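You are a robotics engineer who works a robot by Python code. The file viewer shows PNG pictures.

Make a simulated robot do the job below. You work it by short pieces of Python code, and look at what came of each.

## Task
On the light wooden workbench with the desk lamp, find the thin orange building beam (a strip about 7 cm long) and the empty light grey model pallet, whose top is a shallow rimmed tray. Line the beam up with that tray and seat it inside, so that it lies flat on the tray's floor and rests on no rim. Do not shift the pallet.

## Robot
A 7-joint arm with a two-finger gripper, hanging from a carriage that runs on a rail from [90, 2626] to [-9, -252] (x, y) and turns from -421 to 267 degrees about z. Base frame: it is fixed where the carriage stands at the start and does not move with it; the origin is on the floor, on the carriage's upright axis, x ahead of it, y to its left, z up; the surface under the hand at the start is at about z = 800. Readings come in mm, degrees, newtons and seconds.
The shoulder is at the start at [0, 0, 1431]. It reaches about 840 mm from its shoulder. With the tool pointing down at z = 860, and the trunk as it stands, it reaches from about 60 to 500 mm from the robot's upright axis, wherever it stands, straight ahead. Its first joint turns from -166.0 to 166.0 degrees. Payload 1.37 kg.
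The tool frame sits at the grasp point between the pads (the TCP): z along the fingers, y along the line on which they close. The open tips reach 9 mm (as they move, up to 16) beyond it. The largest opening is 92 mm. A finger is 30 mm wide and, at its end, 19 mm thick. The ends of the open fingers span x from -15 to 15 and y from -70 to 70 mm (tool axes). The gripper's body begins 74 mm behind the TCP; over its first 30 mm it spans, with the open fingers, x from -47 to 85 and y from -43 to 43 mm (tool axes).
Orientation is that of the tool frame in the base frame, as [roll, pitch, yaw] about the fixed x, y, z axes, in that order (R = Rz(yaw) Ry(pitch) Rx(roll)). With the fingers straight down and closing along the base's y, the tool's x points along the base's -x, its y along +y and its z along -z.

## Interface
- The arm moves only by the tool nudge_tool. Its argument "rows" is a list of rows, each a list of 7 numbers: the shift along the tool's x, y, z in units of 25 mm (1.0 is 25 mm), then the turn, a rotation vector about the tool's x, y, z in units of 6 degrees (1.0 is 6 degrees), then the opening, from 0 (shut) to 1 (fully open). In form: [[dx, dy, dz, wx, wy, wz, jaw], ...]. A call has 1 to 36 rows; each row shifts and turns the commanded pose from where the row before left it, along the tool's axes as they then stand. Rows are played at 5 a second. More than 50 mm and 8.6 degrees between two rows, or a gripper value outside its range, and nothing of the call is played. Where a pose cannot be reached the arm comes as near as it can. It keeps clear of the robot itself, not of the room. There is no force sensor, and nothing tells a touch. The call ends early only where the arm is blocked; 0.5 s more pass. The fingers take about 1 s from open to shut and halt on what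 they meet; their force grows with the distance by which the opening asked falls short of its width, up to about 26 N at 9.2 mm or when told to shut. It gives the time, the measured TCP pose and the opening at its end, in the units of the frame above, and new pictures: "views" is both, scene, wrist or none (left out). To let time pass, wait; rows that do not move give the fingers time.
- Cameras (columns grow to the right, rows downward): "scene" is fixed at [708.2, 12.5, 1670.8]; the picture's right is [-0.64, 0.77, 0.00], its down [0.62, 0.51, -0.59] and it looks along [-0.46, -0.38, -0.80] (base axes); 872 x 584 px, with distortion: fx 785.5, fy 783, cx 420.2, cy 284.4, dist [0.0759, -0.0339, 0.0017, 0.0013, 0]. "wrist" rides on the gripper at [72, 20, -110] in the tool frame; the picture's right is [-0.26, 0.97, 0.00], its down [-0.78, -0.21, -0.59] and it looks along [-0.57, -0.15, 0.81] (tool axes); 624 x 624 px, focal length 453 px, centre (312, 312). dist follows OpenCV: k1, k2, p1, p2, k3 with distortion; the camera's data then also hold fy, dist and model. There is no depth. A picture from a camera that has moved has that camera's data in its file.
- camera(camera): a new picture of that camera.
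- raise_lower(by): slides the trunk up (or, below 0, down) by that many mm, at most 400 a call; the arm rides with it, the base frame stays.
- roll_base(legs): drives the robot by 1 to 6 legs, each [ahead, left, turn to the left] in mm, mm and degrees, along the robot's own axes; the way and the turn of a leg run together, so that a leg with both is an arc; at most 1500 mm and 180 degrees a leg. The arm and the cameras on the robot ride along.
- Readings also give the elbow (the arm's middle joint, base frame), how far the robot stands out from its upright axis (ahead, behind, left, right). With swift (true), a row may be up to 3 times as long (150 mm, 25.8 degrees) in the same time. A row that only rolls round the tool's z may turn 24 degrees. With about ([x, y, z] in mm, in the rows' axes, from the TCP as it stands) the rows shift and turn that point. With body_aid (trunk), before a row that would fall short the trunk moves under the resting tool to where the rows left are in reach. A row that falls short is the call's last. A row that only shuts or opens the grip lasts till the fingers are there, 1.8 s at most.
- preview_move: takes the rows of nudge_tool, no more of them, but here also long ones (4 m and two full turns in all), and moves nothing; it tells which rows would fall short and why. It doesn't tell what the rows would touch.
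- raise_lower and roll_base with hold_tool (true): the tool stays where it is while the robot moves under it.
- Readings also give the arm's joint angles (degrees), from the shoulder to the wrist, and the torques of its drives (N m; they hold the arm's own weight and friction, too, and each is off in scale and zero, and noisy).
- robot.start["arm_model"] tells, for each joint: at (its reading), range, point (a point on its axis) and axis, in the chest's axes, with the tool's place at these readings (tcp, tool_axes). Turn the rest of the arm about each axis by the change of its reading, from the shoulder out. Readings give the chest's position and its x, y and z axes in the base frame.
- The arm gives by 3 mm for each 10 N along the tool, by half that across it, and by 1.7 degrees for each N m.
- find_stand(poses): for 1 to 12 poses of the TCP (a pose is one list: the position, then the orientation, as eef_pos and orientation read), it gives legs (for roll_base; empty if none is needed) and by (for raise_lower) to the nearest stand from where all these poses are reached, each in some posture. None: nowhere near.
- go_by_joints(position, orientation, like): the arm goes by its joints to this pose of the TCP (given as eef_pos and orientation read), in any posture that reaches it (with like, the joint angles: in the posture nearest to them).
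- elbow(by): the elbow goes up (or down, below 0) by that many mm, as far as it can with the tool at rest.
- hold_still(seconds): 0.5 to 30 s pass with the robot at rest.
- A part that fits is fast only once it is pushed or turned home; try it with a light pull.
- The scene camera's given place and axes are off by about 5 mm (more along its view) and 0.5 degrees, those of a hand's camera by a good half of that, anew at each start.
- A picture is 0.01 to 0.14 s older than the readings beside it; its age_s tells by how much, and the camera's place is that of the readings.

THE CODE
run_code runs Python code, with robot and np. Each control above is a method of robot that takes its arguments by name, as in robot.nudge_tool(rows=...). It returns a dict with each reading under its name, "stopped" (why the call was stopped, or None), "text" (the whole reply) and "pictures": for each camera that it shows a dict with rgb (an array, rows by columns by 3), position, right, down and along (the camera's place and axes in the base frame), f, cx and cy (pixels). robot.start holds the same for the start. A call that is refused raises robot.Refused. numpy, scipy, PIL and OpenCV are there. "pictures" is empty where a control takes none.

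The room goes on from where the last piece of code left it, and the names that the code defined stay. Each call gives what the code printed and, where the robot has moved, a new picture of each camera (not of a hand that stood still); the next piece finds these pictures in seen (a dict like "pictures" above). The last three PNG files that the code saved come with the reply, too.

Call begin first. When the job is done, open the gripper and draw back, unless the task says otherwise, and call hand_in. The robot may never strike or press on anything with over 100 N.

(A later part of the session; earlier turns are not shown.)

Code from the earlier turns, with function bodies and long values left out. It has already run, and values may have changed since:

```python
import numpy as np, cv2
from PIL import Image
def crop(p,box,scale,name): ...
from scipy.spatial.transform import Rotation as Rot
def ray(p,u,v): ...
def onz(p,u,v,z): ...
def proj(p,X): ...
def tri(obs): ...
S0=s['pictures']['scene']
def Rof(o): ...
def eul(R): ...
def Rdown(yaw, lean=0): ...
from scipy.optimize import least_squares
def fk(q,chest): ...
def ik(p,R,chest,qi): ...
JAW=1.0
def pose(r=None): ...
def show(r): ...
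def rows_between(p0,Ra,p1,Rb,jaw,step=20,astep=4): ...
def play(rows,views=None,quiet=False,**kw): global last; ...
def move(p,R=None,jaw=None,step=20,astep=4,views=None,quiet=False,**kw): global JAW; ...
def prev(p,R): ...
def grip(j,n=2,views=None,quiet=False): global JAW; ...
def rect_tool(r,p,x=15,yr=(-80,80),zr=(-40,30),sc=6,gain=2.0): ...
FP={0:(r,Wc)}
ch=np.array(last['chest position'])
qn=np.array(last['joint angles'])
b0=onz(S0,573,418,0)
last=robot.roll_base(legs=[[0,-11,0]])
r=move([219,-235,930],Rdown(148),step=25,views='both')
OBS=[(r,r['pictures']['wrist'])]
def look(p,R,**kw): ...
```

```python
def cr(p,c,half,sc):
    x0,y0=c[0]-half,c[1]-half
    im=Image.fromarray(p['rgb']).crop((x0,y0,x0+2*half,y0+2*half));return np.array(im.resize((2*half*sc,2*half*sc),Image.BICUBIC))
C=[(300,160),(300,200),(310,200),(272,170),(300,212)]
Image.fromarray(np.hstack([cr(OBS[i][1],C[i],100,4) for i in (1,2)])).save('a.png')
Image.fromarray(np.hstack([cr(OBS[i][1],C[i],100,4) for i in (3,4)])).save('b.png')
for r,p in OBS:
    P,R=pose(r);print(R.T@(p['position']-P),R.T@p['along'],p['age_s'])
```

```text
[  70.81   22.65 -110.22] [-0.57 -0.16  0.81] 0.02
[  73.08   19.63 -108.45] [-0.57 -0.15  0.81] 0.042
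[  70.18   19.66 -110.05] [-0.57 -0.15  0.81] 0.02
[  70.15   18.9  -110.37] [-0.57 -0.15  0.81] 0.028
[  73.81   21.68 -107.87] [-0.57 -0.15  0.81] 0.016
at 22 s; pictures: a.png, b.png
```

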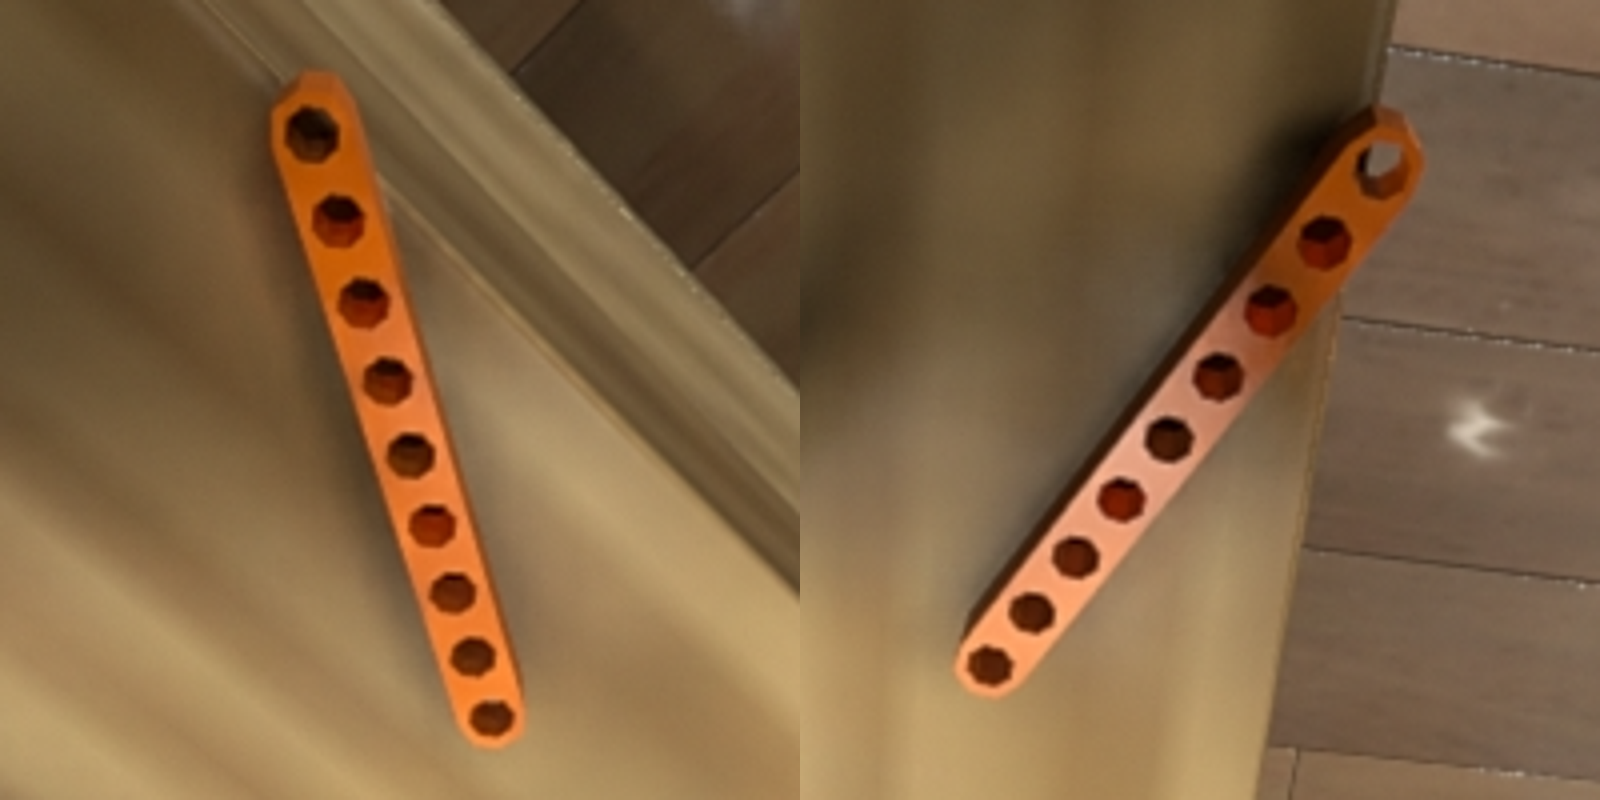

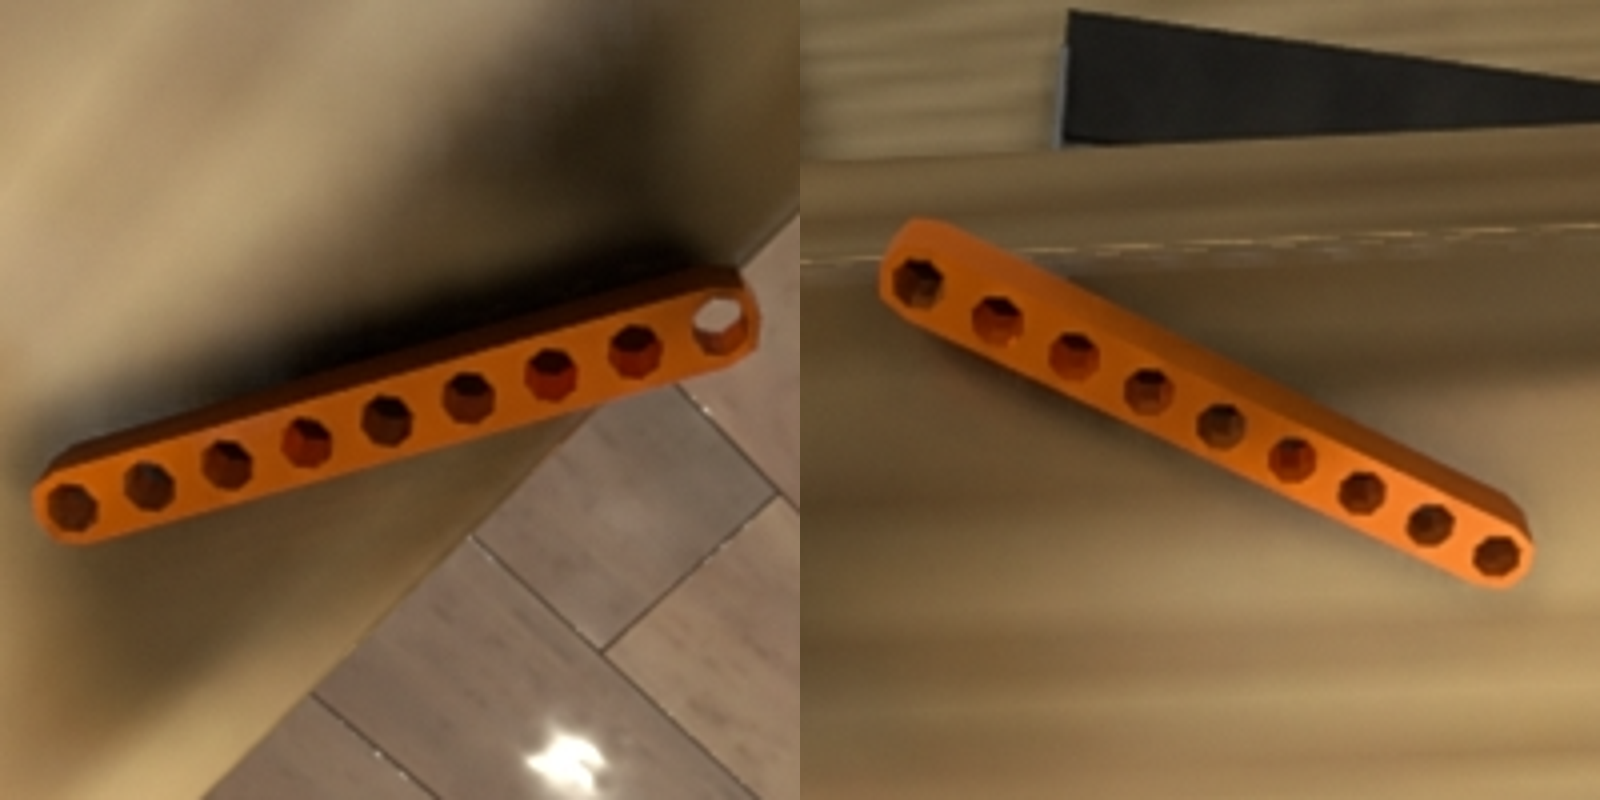

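```python
def cv(i,u,v): return (C[i][0]-100+u/4-0.5, C[i][1]-100+v/4-0.5)
H={0:[(280.5,101),(299,166),(315.5,220.5)],
1:[cv(1,313,134),cv(1,411,455),cv(1,492,718)],
2:[cv(2,583,168),cv(2,369,439),cv(2,190,666)],
3:[cv(3,720,325),cv(3,387,421),cv(3,72,508)],
4:[cv(4,118,284),cv(4,420,426),cv(4,696,555)]}
for k in range(3):
    print(tri([(OBS[i][1],*H[i][k]) for i in H]))
for r,p in OBS:
    P,R=pose(r);Pf,Rf,_=fk(np.array(r['joint angles']),np.array(r['chest position']))
    Rc=np.stack([p['right'],p['down'],p['along']],1)
    print('eef-fk',P-Pf,'cam in fk',Rf.T@(p['position']-Pf),Rf.T@p['along']*100,Rf.T@p['right']*100)
def corr(p,x):
    Rc=np.stack([p['right'],p['down'],p['along']],1)
    q=dict(p);q['position']=p['position']+Rc@x[:3]
    Rn=Rc@Rot.from_rotvec(np.radians(x[3:6])).as_matrix()
    q['right'],q['down'],q['along']=Rn.T
    return q
def res(x):
    c=x[6:9];a=np.radians(x[9]);d=np.array([np.cos(a),np.sin(a),0])*x[10]
    X=np.array([c+d,c,c-d]);out=[]
    for i in H: out+=list((proj(corr(OBS[i][1],x),X)-np.array(H[i])).ravel())
    return np.r_[out,x[:3]/3,x[3:6]/0.3]
f=least_squares(res,[0,0,0,0,0,0,219,-235,804,148,32]);print(f.x,f.fun)
```

```text
(array([ 190.47, -220.15,  805.93]), [np.float64(0.25525948345825006), np.float64(2.3976509215635735), np.float64(1.2337450705553097), np.float64(3.7757760044377116), np.float64(3.249149662979492)])
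(array([ 217.63, -237.19,  806.4 ]), [np.float64(0.3987540343421429), np.float64(2.451990834206992), np.float64(1.275597162687829), np.float64(3.812186840685231), np.float64(3.352791665045849)])
(array([ 244.87, -254.17,  806.26]), [np.float64(0.21969311026547628), np.float64(2.3719094477391733), np.float64(1.2380913829471505), np.float64(3.7163984622555954), np.float64(3.192886893572651)])
eef-fk [-0.3  -1.06 -0.9 ] cam in fk [  70.21   21.29 -109.57] [-56.78 -15.59  80.82] [-26.29  96.48   0.14]
eef-fk [-0.29 -0.79  0.79] cam in fk [  72.64   19.45 -109.31] [-56.71 -15.57  80.88] [-26.46  96.43   0.02]
eef-fk [-1.49 -0.4  -0.42] cam in fk [  71.64   20.23 -109.61] [-56.68 -15.6   80.9 ] [-26.38  96.45   0.12]
eef-fk [-0.47 -1.43 -0.17] cam in fk [  71.67   18.8  -110.12] [-56.97 -15.62  80.69] [-26.46  96.44  -0.01]
eef-fk [-1.25 -1.87  1.84] cam in fk [  72.09   20.46 -109.72] [-56.75 -15.51  80.87] [-26.53  96.41  -0.12]
[   5.35    0.98    0.07    0.51   -0.5    -0.11  218.92 -235.02  803.58
  148.04   32.56] [-2.05 -1.35 -1.18 -1.43 -1.1  -0.36  1.54  1.15  1.74  1.28  1.79  1.57
 -2.18  0.58 -1.51  0.22 -1.25  0.23  1.11  0.35  1.21 -0.52  1.73 -0.5
 -0.41 -1.11 -0.13 -0.62  0.04 -0.03  1.78  0.33  0.02  1.71 -1.68 -0.38]
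at 22 s; pictures: none, as the robot has not moved
```

```python
# finger symmetry constraint from the free-air pictures
def res(x):
    c=x[6:9];a=np.radians(x[9]);d=np.array([np.cos(a),np.sin(a),0])*32
    X=np.array([c+d,c,c-d]);out=[]
    for i in H: out+=list((proj(corr(OBS[i][1],x),X)-np.array(H[i])).ravel()/1.5)
    return np.r_[out,x[:3]/3,x[3:6]/0.3]
f=least_squares(res,[0,0,0,0,0,0,219,-235,804,148]);print(f.x,f.fun);CX=f.x[:6].copy();BX=f.x[6:].copy()
# per view: align model exactly with holes and get height from the visible lower edge
for i,top,bot in [(3,(400,379),(393,354)),(4,(430,387),(442,360))]:
    p=corr(OBS[i][1],CX)
    A=onz(p,*H[i][0],BX[2]);B=onz(p,*H[i][2],BX[2]);d=(A-B)/np.linalg.norm(A-B);n=np.cross([0,0,1],d)
    T=onz(p,*cv(i,*top),BX[2]);w=(T-A)@n
    o,dd=ray(p,*cv(i,*bot));t=((A+n*w-o)@n)/(dd@n);print(np.linalg.norm(A-B),w,BX[2]-(o+t*dd)[2])
ims=[]
for i in (3,4):
    p=corr(OBS[i][1],CX);im=cr(p,C[i],100,4).copy()
    A=onz(p,*H[i][0],BX[2]);B=onz(p,*H[i][2],BX[2]);d=(A-B)/np.linalg.norm(A-B);n=np.cross([0,0,1],d)
    for sg in (1,-1):
      for h,col in ((0,(0,255,0)),(4,(0,255,255)),(7.8,(255,255,255))):
        uv=(proj(p,np.array([A+sg*3.7*n-[0,0,h],B+sg*3.7*n-[0,0,h]]))-[C[i][0]-100,C[i][1]-100]+0.5)*4
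        cv2.line(im,tuple(map(int,uv[0])),tuple(map(int,uv[1])),col,1)
    ims.append(im)
Image.fromarray(np.hstack(ims)).save('a.png')
```

```text
[   4.43    1.46    0.52    0.4    -0.26   -0.09  218.89 -234.94  806.35
  148.14] [-1.56 -1.13 -1.04 -1.4  -1.04 -0.88  1.22  1.03  1.29  0.95  1.26  0.99
 -1.28  0.68 -0.81  0.33 -0.63  0.27  0.6   0.1   0.72 -0.46  1.06 -0.43
 -0.17 -0.47 -0.05 -0.26 -0.06  0.01  1.48  0.49  0.17  1.32 -0.86 -0.3 ]
64.40429762872554 3.2363586731647302 8.818881716638089
63.85222751530646 -4.079024147819001 8.316862326964042
at 22 s; pictures: a.png
```

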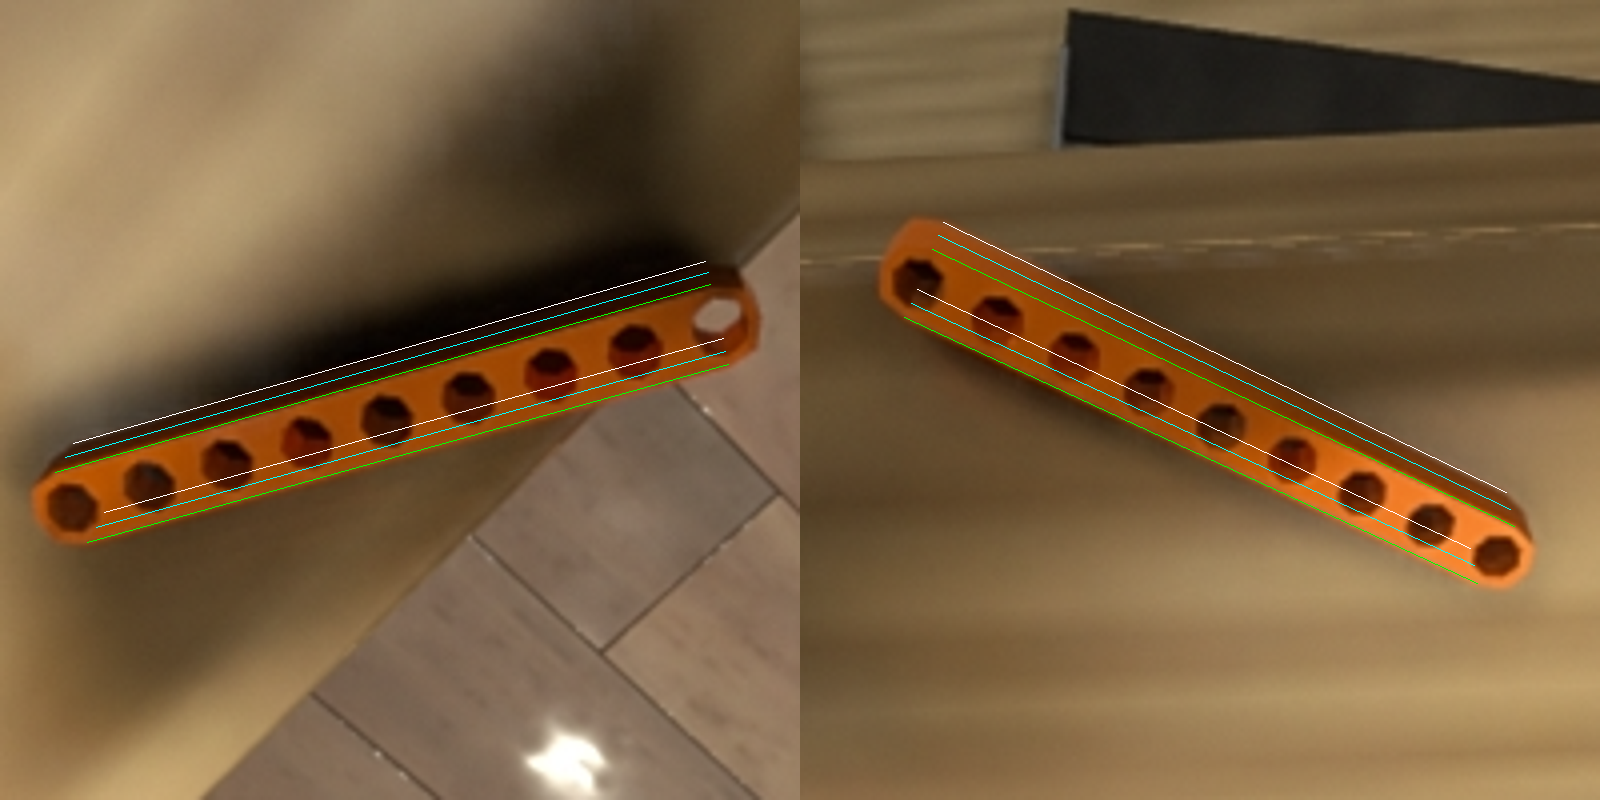

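```python
def chk(p,R,cz):
    ch=np.array(last['chest position']);ch[2]=cz
    q,e=ik(np.array(p,float),R,ch,np.array(last['joint angles']));print(p,cz,q,'err',round(e,1),'j3/j4 z',fk(q,ch)[2][2:4].round().tolist())
for cz in (1431,1300,1200,1130): chk([470,-420,930],Rdown(150),cz)
move([219,-235,930],Rdown(120),astep=6,quiet=True)
prev(np.array([450,-400,940]),Rdown(150))
r=move([450,-400,940],Rdown(150),step=25,views='both')
```

```text
[470, -420, 930] 1431 [ 12.94  32.93   9.87  42.93   0.   -85.73  17.05] err 0.0 j3/j4 z [[75.0, -267.0, 1300.0], [203.0, -297.0, 1210.0]]
[470, -420, 930] 1300 [  12.94   27.44   24.98   55.95    0.01 -108.39   17.05] err 0.0 j3/j4 z [[62.0, -264.0, 1162.0], [203.0, -297.0, 1094.0]]
[470, -420, 930] 1200 [  12.94   24.38   56.02   33.6     0.01 -114.     17.05] err 0.0 j3/j4 z [[55.0, -263.0, 1058.0], [210.0, -298.0, 1067.0]]
[470, -420, 930] 1130 [  12.94   31.03   72.35   10.62    0.01 -114.     17.05] err 0.0 j3/j4 z [[70.0, -266.0, 996.0], [210.0, -298.0, 1067.0]]
every row is in reach
t 26.1 pos [450.4, -398.9, 940.1] ori [-179.8, -0.4, 149.7] w 92.0 stop None
   q [10.8, 21.8, 20.6, 48.1, -0.1, -91.0, 19.4] tau [-0.77, 11.78, 12.52, 8.65, -1.26, 0.13, -0.13] elbow [175.1, -284.0, 1195.9] chest [-8.0, -248.2, 1430.6]
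at 26 s; pictures: scene, wrist
```

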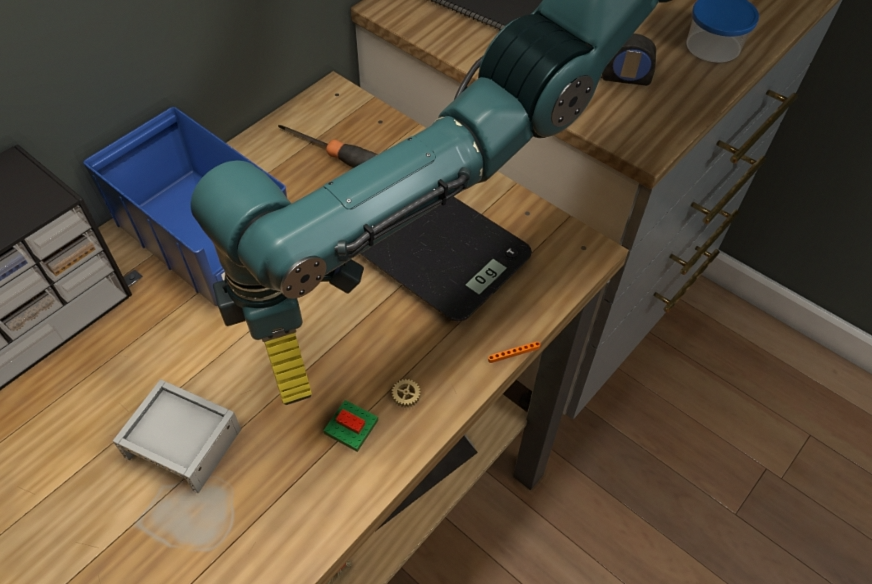

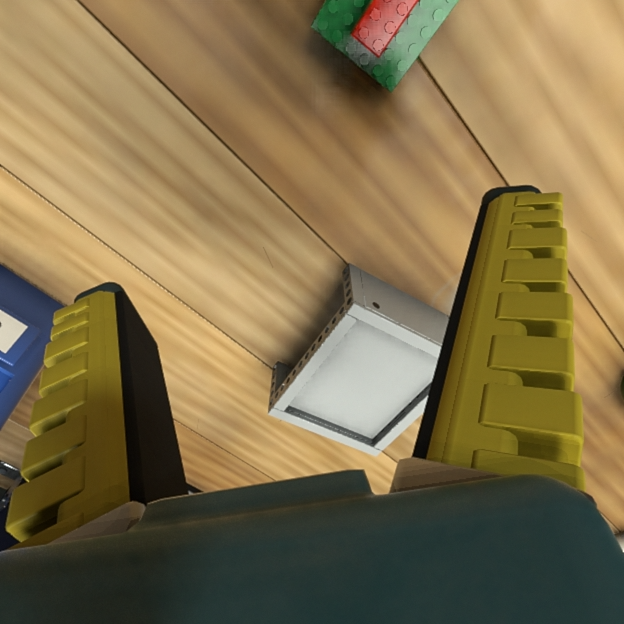

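```python
PO=[(r,r['pictures']['wrist'])]
prev(np.array([470,-400,1000]),Rdown(160,-45))
r=move([470,-400,1000],Rdown(160,-45),astep=5,views='both')
```

```text
every row is in reach
t 28.6 pos [469.4, -400.5, 1000.0] ori [-179.7, 45.3, 160.1] w 92.0 stop None
   q [6.4, -11.0, 26.7, 82.4, -12.0, -54.2, 16.7] tau [0.19, 6.41, 10.69, 9.17, -1.35, 0.96, -0.16] elbow [39.0, -254.6, 1138.0] chest [-7.9, -248.2, 1430.6]
at 29 s; pictures: scene, wrist
```

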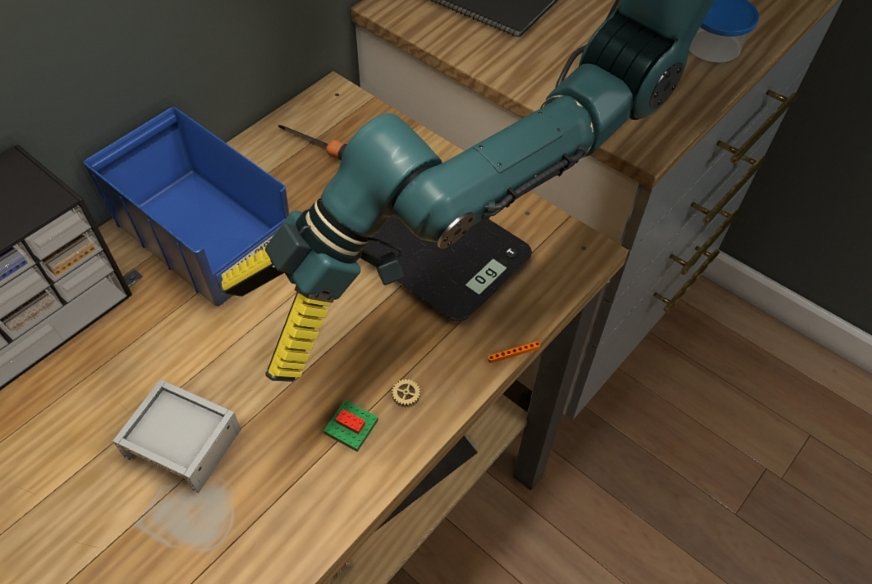

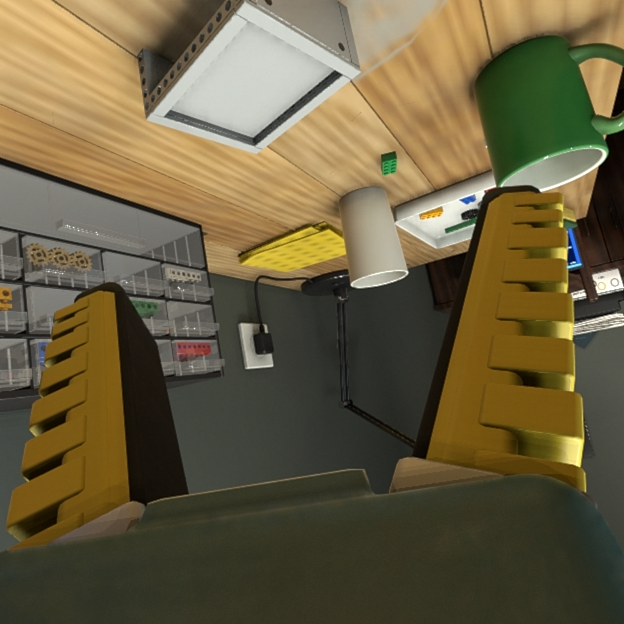

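```python
PO.append((r,r['pictures']['wrist']))
print('mug',onz(PO[1][1],530,45,800),'cup',onz(PO[1][1],362,190,800))
move([490,-425,925],Rdown(140),astep=5)
last=robot.raise_lower(by=-160,hold_tool=True);show(last)
prev(np.array([535,-450,915]),Rdown(140))
r=move([535,-450,915],Rdown(140),views='both');PO.append((r,r['pictures']['wrist']))
```

```text
mug [ 730.89 -312.81  800.  ] cup [ 859.37 -516.33  800.  ]
t 31.3 pos [489.6, -425.4, 924.5] ori [179.7, -0.3, 140.0] w 92.0 stop None
   q [13.0, 43.2, 7.0, 27.4, 0.3, -77.6, 26.8] tau [-0.77, 14.28, 11.82, 7.33, -1.04, 0.1, -0.11] elbow [237.7, -303.6, 1245.4] chest [-7.8, -248.3, 1430.6]
t 36.2 pos [490.1, -424.5, 924.0] ori [179.7, -0.2, 140.0] w 92.0 stop None
   q [12.9, 35.1, 19.5, 53.1, 0.3, -107.7, 27.0] tau [0.02, 13.93, 13.26, 8.4, -1.04, -0.03, -0.15] elbow [220.8, -304.1, 1089.5] chest [-8.5, -248.8, 1282.2]
every row is in reach
t 37.4 pos [535.1, -449.3, 915.1] ori [179.9, 0.0, 140.1] w 92.0 stop None
   q [14.2, 54.8, 7.7, 33.6, 0.0, -96.0, 25.6] tau [0.63, 15.62, 13.15, 8.53, -1.21, 0.12, -0.22] elbow [265.6, -318.3, 1140.6] chest [-7.8, -247.4, 1273.6]
at 37 s; pictures: scene, wrist
```

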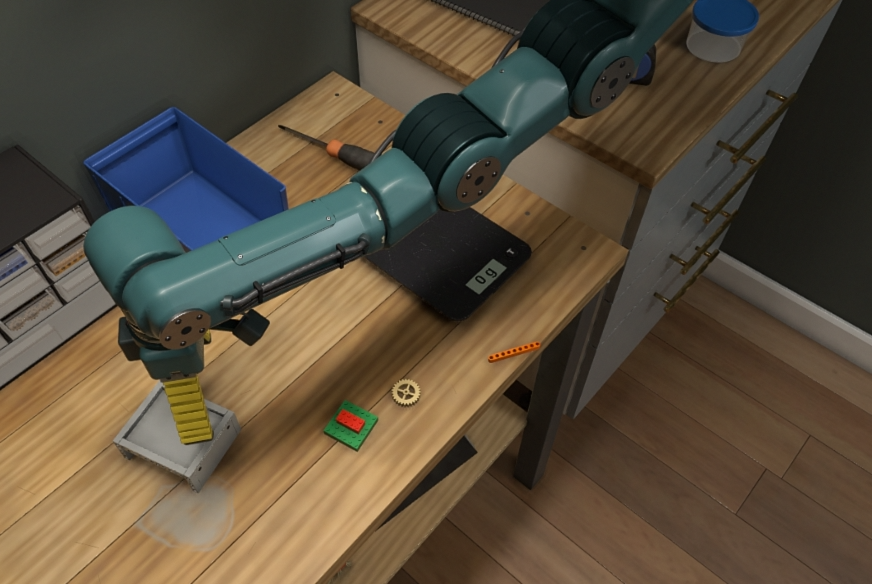

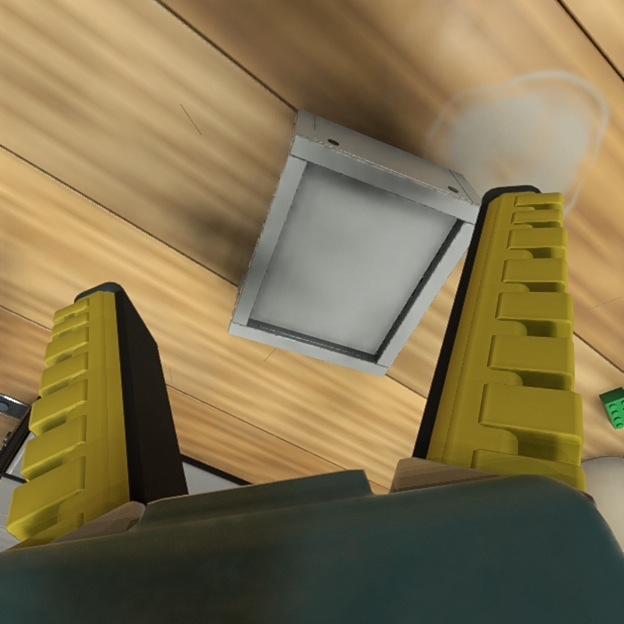

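```python
move([545,-455,900],Rdown(120),quiet=True)
last=robot.raise_lower(by=-130,hold_tool=True);show(last)
prev(np.array([560,-455,895]),Rdown(104))
move([558,-455,895],Rdown(104),quiet=True)
r=play([[0,0,0,0,0,0,JAW]]*2,views='both');PO.append((r,r['pictures']['wrist']))
print(r['text'])
for p in ([562,-460,850],[565,-450,850],[570,-468,850]):
    print(p);prev(np.array(p),Rdown(104))
Image.fromarray(cr(PO[2][1],(355,240),150,4)).save('a.png')
```

```text
t 44.1 pos [546.3, -455.1, 899.9] ori [-179.8, 0.2, 120.1] w 92.0 stop None
   q [14.5, 63.2, 5.4, 36.4, -0.3, -104.9, 45.3] tau [-0.01, 16.26, 13.36, 8.06, -1.07, 0.07, -0.14] elbow [280.7, -323.0, 1079.3] chest [-8.4, -249.2, 1176.0]
every row is in reach
t 46.1 pos [556.9, -455.3, 894.8] ori [-180.0, 0.0, 104.2] w 92.0 stop None
   q [14.2, 70.6, 0.1, 28.5, 0.0, -99.2, 61.5] tau [-0.01, 16.37, 13.58, 8.49, -1.12, 0.06, -0.2] elbow [287.8, -322.8, 1108.4] chest [-8.4, -249.2, 1176.0]
t: 46.1
eef_pos: [556.9, -455.3, 894.8]
orientation: [-180.0, 0.0, 104.2]
gripper_width: 92.0
joint angles: [14.2, 70.6, 0.1, 28.5, 0.0, -99.2, 61.5]
joint torques: [-0.01, 16.37, 13.58, 8.49, -1.12, 0.06, -0.2]
elbow: [287.8, -322.8, 1108.4]
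joints allow a turn about the tool's z of: [110.0, -230.0]
trunk travel left (down, up): [-295.0, 365.0]
robot x, y, heading: [-8.4, -249.1, 0.1]
stands out: [638.0, 94.0, 94.0, 255.0]
chest position: [-8.4, -249.2, 1176.0]
chest axes: [[1.0, -0.0015, 0.0], [0.0015, 1.0, 0.0], [0.0, 0.0, 1.0]]
[562, -460, 850]
would fall short: row 2 (row 2: the arm is stretched; short by 12.0 mm and 0.0 degrees; the last pose is in reach with the trunk moved by -50.0 mm; with body_aid the robot looks for a place from which the rows are in reach)
[565, -450, 850]
would fall short: row 2 (row 2: the arm is stretched; short by 10.0 mm and 0.0 degrees; the last pose is in reach with the trunk moved by -50.0 mm; with body_aid the robot looks for a place from which the rows are in reach)
[570, -468, 850]
would fall short: row 1, 2 (row 1: the arm is stretched; short by 6.0 mm and 0.0 degrees; no clear posture reaches the last pose from here; it does with the tool turned by [-8.0, -13.0, 0.0] degrees about the base axes; with body_aid the robot looks for a place from which the rows are in reach)
at 46 s; pictures: scene, wrist, a.png
```

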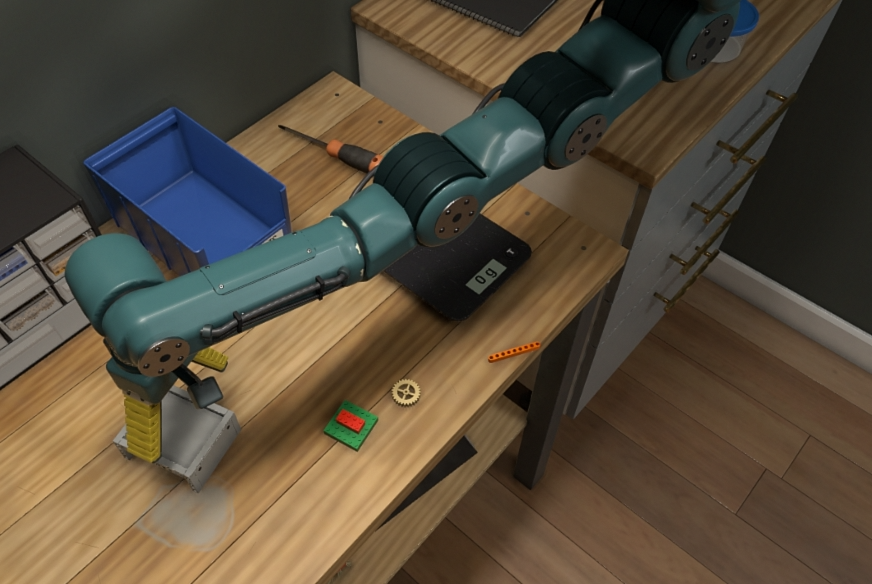

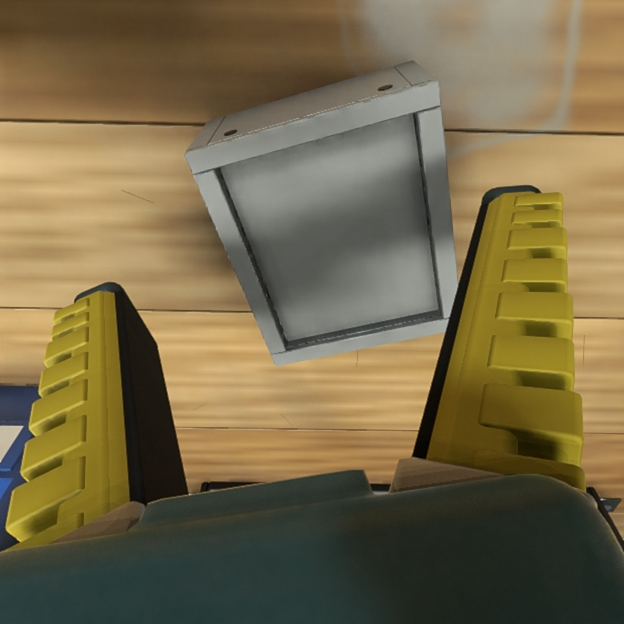

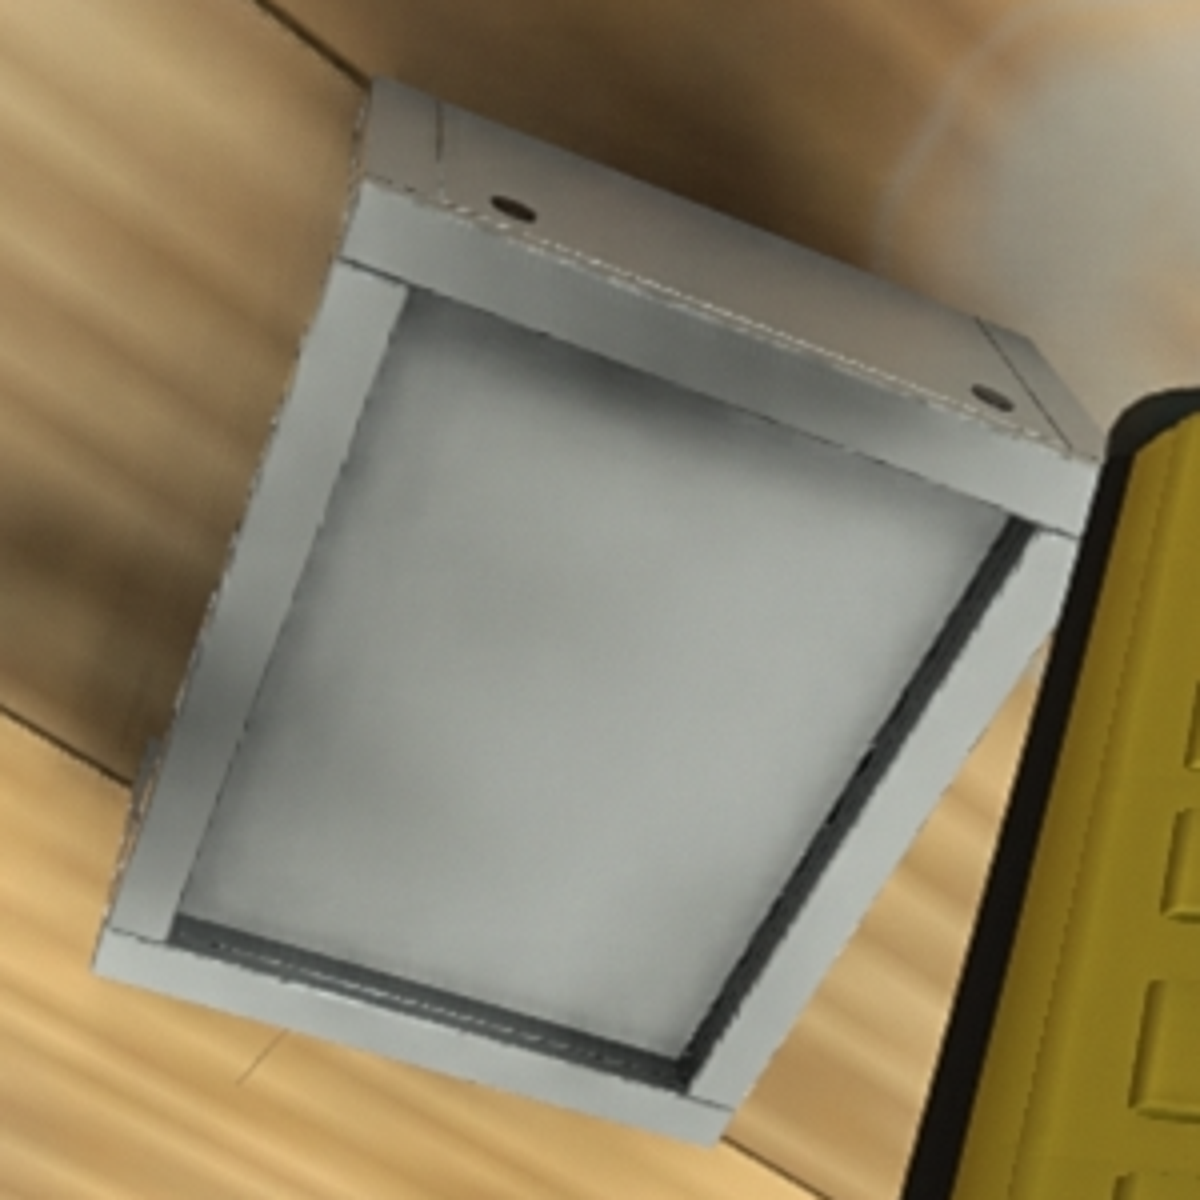

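```python
Image.fromarray(cr(PO[3][1],(320,215),155,4)).save('a.png')
p=PO[1][1];Image.fromarray(p['rgb'][0:170,130:380]).resize((1250,850),Image.BICUBIC).save('b.png')
Image.fromarray(cr(PO[0][1],(355,360),105,5)).save('c.png')
```

```text
at 46 s; pictures: a.png, b.png, c.png
```

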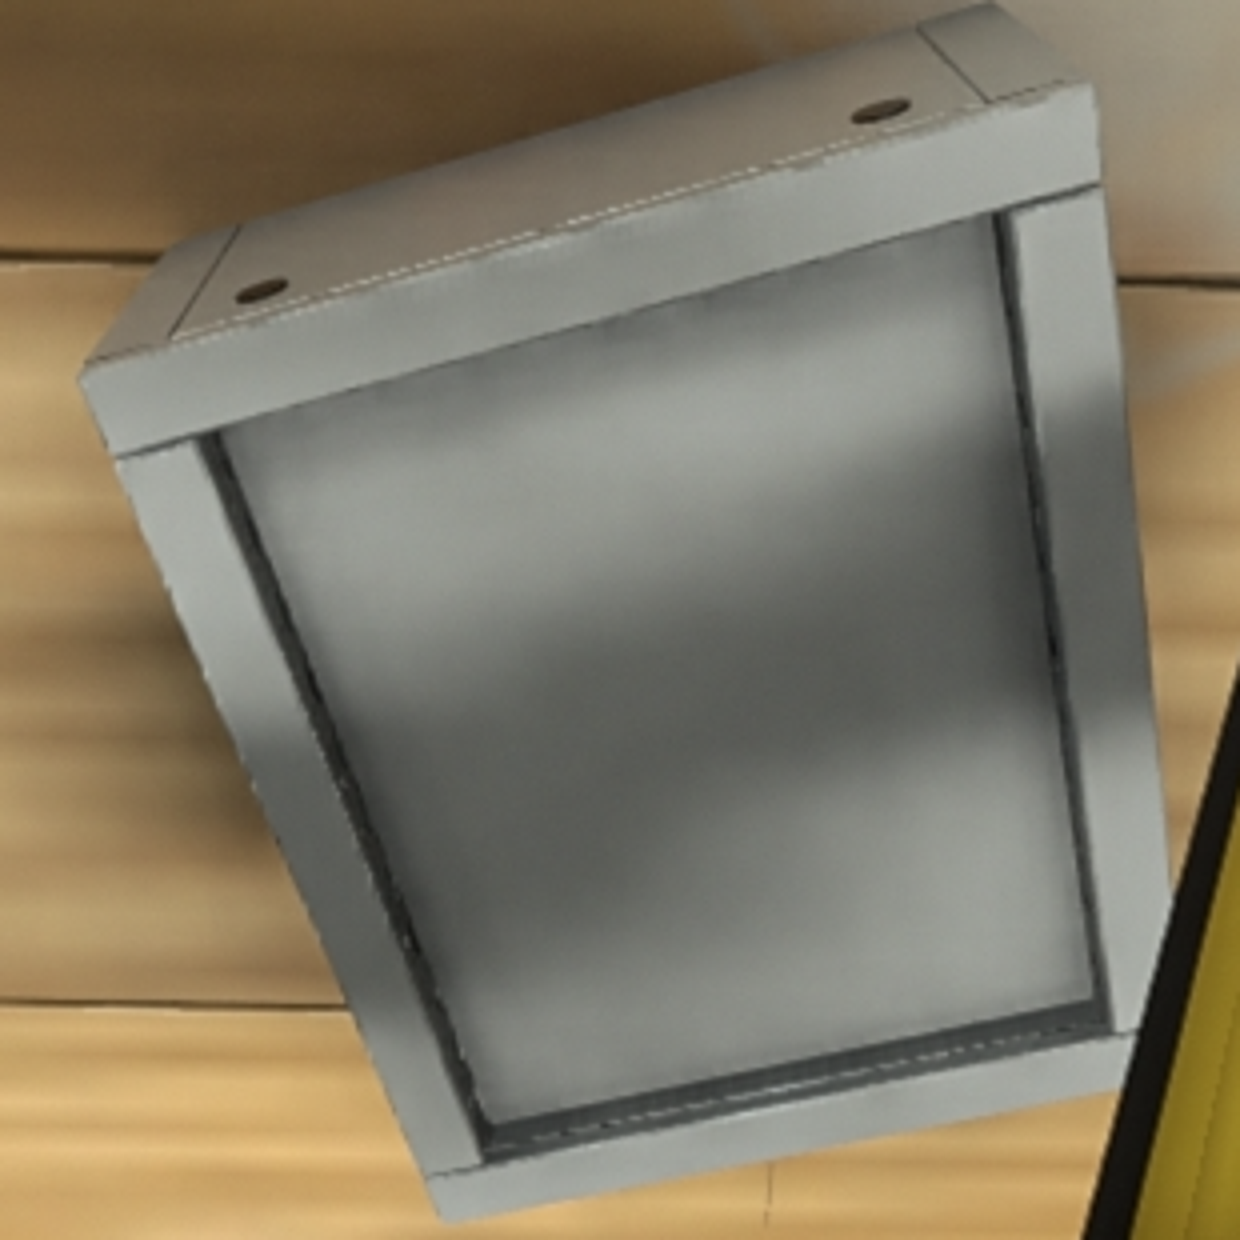

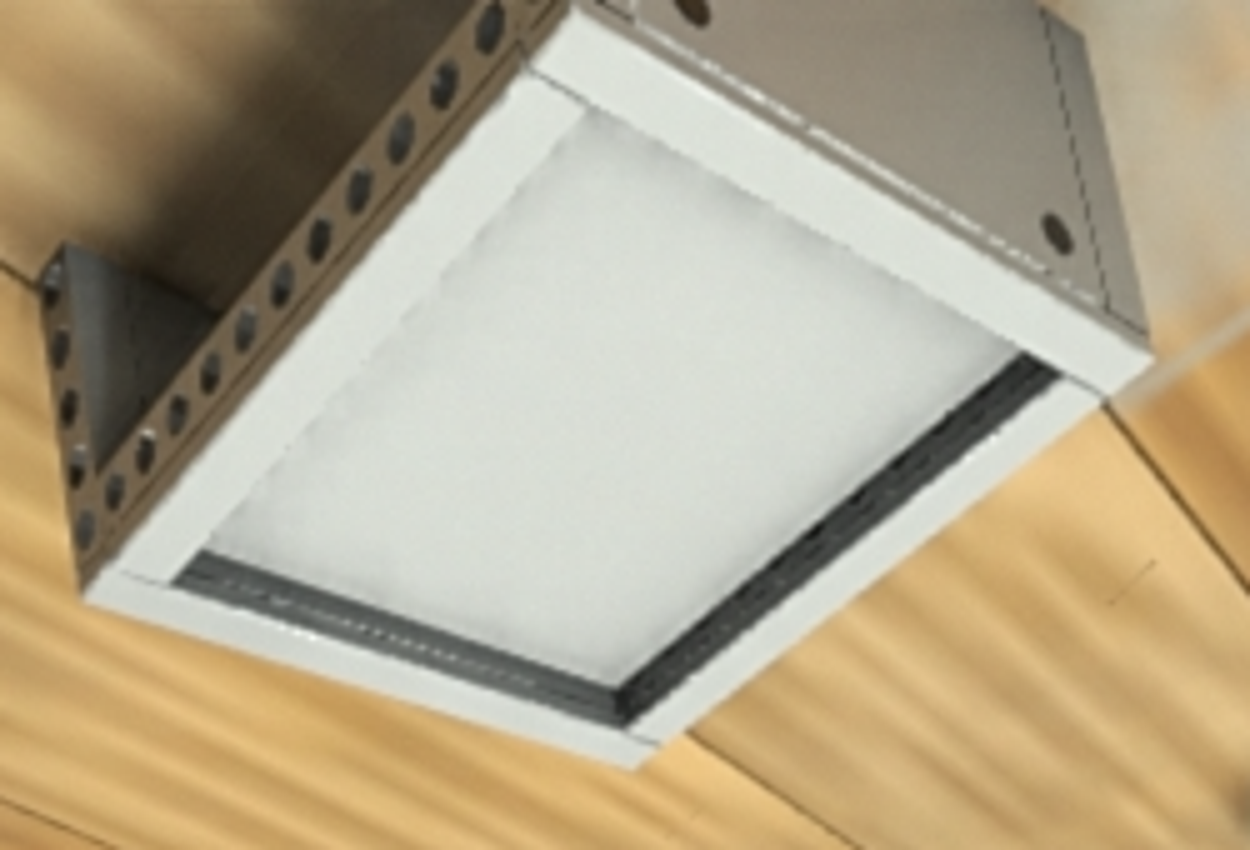

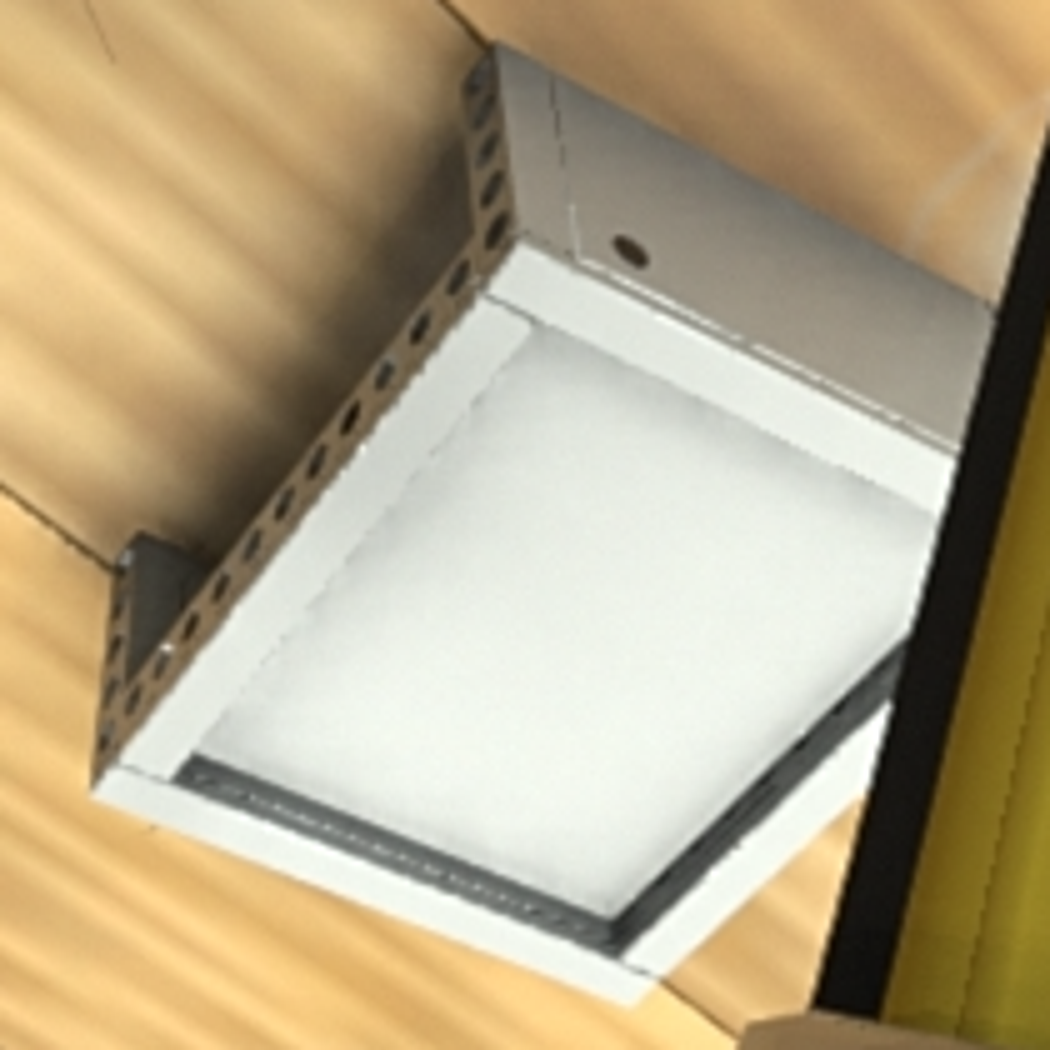

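```python
def cvt(x0,y0,sc): return lambda u,v:(x0+u/sc-0.5,y0+v/sc-0.5)
c0,c1,c2,c3=cvt(250,255,5),cvt(130,0,5),cvt(205,90,4),cvt(165,60,4)
# (view, sa, sb, kind, uv) kind: i inner rim, f floor, o outer top, t table
D=[(0,1,-1,'i',c0(535,322)),(0,-1,-1,'i',c0(171,781)),(0,-1,1,'i',c0(615,957)),(0,-1,1,'f',c0(612,918)),(0,1,-1,'o',c0(520,243)),(0,-1,-1,'o',c0(91,796)),(0,-1,1,'o',c0(633,1006)),(0,1,-1,'t',c0(496,40)),
(1,1,-1,'i',c1(592,106)),(1,-1,-1,'i',c1(170,586)),(1,-1,1,'i',c1(622,729)),(1,1,1,'i',c1(1064,374)),(1,-1,1,'f',c1(616,686)),(1,-1,-1,'o',c1(82,599)),(1,-1,1,'o',c1(634,771)),(1,1,1,'o',c1(1155,357)),(1,1,1,'t',c1(1085,36)),
(2,1,-1,'i',c2(408,288)),(2,-1,-1,'i',c2(167,942)),(2,-1,1,'i',c2(689,1094)),(2,1,1,'i',c2(1040,526)),(2,-1,1,'f',c2(678,1058)),(2,1,-1,'o',c2(364,182)),(2,-1,-1,'o',c2(94,972)),(2,-1,1,'o',c2(716,1146)),(2,1,-1,'t',c2(374,76)),(2,1,1,'t',c2(1030,336)),
(3,1,-1,'i',c3(192,438)),(3,-1,-1,'i',c3(481,1165)),(3,-1,1,'i',c3(1114,1034)),(3,1,1,'i',c3(1012,210)),(3,-1,1,'f',c3(1092,997)),(3,-1,-1,'f',c3(492,1125)),(3,1,-1,'o',c3(79,376)),(3,-1,-1,'o',c3(445,1224)),(3,1,1,'o',c3(1095,86)),(3,1,1,'t',c3(997,0))]
def ppt(y,sa,sb,k):
    cx,cy,zt,ang,La,Lb,rim,dep,hh=y
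    A=np.array([np.cos(np.radians(ang)),np.sin(np.radians(ang)),0]);B=np.cross(A,[0,0,1])
    e=rim if k in 'ot' else 0
    return np.array([cx,cy,zt-{'i':0,'o':0,'f':dep,'t':hh}[k]])+sa*(La/2+e)*A+sb*(Lb/2+e)*B
def res2(x):
    cx=x[:6];bx=x[6:10];y=x[10:19];dv=x[19:].reshape(-1,6);out=[]
    a=np.radians(bx[3]);d=np.array([np.cos(a),np.sin(a),0])*32;X=np.array([bx[:3]+d,bx[:3],bx[:3]-d])
    for i in H: out+=list((proj(corr(OBS[i][1],cx+dv[i]),X)-np.array(H[i])).ravel()/0.4)
    cams=[corr(PO[i][1],cx+dv[5+i]) for i in range(4)]
    for i,sa,sb,k,uv in D: out+=list((proj(cams[i],ppt(y,sa,sb,k))[0]-uv)/0.6)
    return np.r_[out,cx[:3]/3,cx[3:]/0.3,(dv[:,:3]/0.6).ravel(),(dv[:,3:]/0.1).ravel()]
f=least_squares(res2,np.r_[CX,BX,570,-468,840,104,88,72,8,6,43,np.zeros(54)])
print(f.x[:6],f.x[6:10],f.x[10:19],np.sqrt(np.mean(f.fun**2)));print(f.x[19:].reshape(-1,6))
CX=f.x[:6].copy();BX=f.x[6:10].copy();PX=f.x[10:19].copy()
ims=[rect_tool(FP[j][0],corr(FP[j][1],CX),yr=(-30,30),zr=(-10,20),sc=12) for j in (0,0.08,0.16,0.25)]
Image.fromarray(np.vstack([np.hstack(ims[0:2]),np.hstack(ims[2:4])])).save('a.png')
```

```text
[ 2.81  0.69 -1.29 -0.17  0.09 -0.06] [ 218.76 -235.25  808.53  148.26] [ 570.91 -467.35  846.04  104.3    88.13   72.21    7.74    7.28   45.28] 0.6041982113829172
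[[-0.75 -0.7  -0.27  0.09 -0.07 -0.05]
 [ 0.66  0.64  0.13 -0.06  0.07 -0.01]
 [-0.26  0.19  0.4  -0.02 -0.02  0.  ]
 [ 0.59 -0.17  0.06  0.02  0.04  0.06]
 [ 0.23  0.3  -0.15 -0.03  0.02  0.01]
 [ 0.11  0.05 -0.13  0.01 -0.    0.02]
 [-0.38 -0.2   0.15  0.01 -0.01 -0.05]
 [-0.    0.46 -0.35 -0.05 -0.04  0.06]
 [-0.08 -0.55  0.1  -0.    0.03 -0.06]]
at 46 s; pictures: a.png
```

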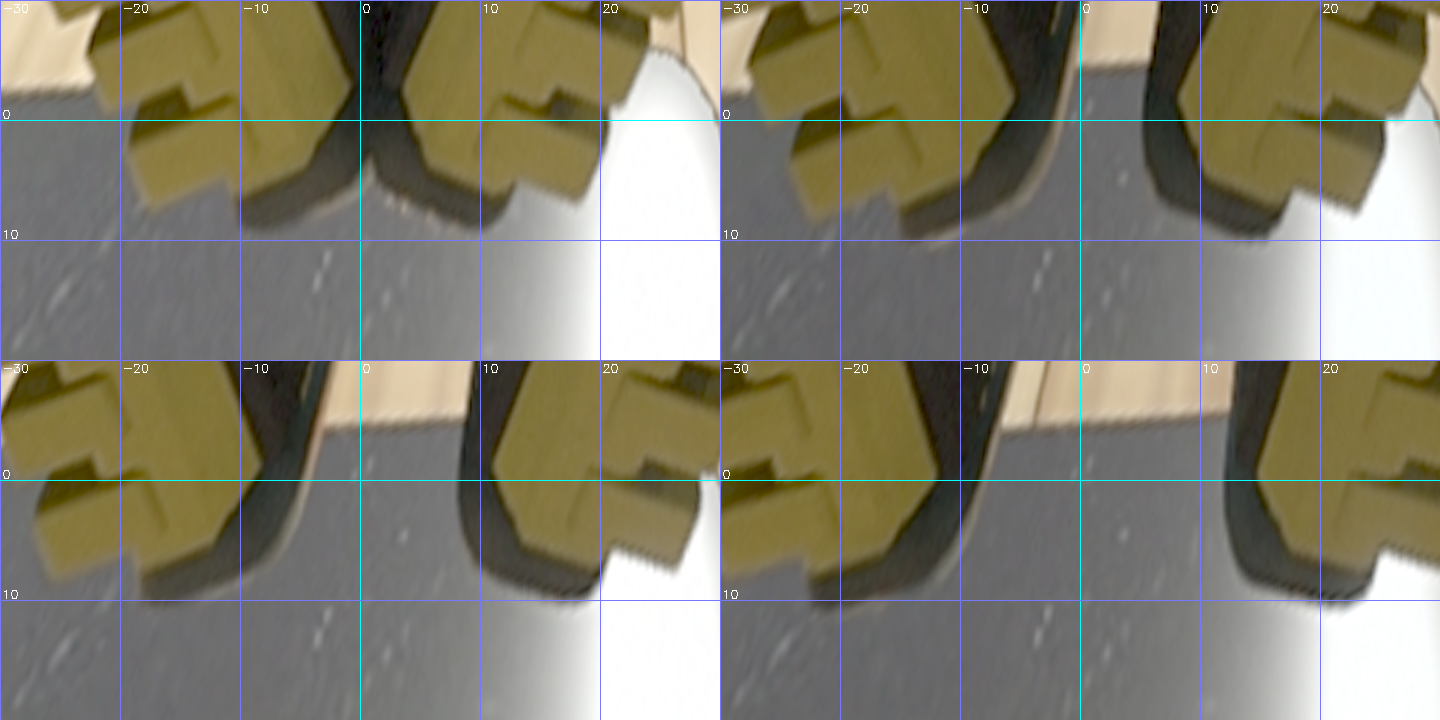

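```python
PA=np.array([np.cos(np.radians(PX[3])),np.sin(np.radians(PX[3])),0]);PB=np.cross(PA,[0,0,1]);PC=np.array([PX[0],PX[1],0])
last=robot.raise_lower(by=-70,hold_tool=True);show(last)
last=robot.hold_still(seconds=1);show(last)
for a,b in ((10,-5),(15,-5),(20,-5),(20,0),(25,-5)):
  for z in (851,880):
    p=PC+a*PA+b*PB+[0,0,z];print(a,b,p,end=' ');prev(p,Rdown(PX[3]))
```

```text
t 47.8 pos [556.9, -455.3, 895.1] ori [179.9, 0.0, 104.2] w 92.0 stop None
   q [14.2, 75.1, 1.8, 30.4, 0.0, -107.2, 61.5] tau [0.19, 16.88, 13.09, 7.83, -1.1, 0.12, -0.19] elbow [291.3, -324.9, 1064.6] chest [-8.7, -249.4, 1107.6]
t 48.8 pos [557.0, -455.3, 894.6] ori [-180.0, 0.0, 104.2] w 92.0 stop None
   q [14.2, 75.0, 1.7, 30.3, 0.0, -107.2, 61.5] tau [-0.06, 16.51, 13.5, 8.1, -1.12, 0.08, -0.18] elbow [291.3, -324.9, 1064.6] chest [-8.6, -249.4, 1107.7]
10 -5 [ 563.59 -458.89  851.  ] every row is in reach
10 -5 [ 563.59 -458.89  880.  ] every row is in reach
15 -5 [ 562.36 -454.05  851.  ] every row is in reach
15 -5 [ 562.36 -454.05  880.  ] every row is in reach
20 -5 [ 561.12 -449.2   851.  ] every row is in reach
20 -5 [ 561.12 -449.2   880.  ] every row is in reach
20 0 [ 565.97 -447.97  851.  ] every row is in reach
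20 0 [ 565.97 -447.97  880.  ] every row is in reach
25 -5 [ 559.89 -444.36  851.  ] every row is in reach
25 -5 [ 559.89 -444.36  880.  ] every row is in reach
at 49 s; pictures: scene, wrist
```

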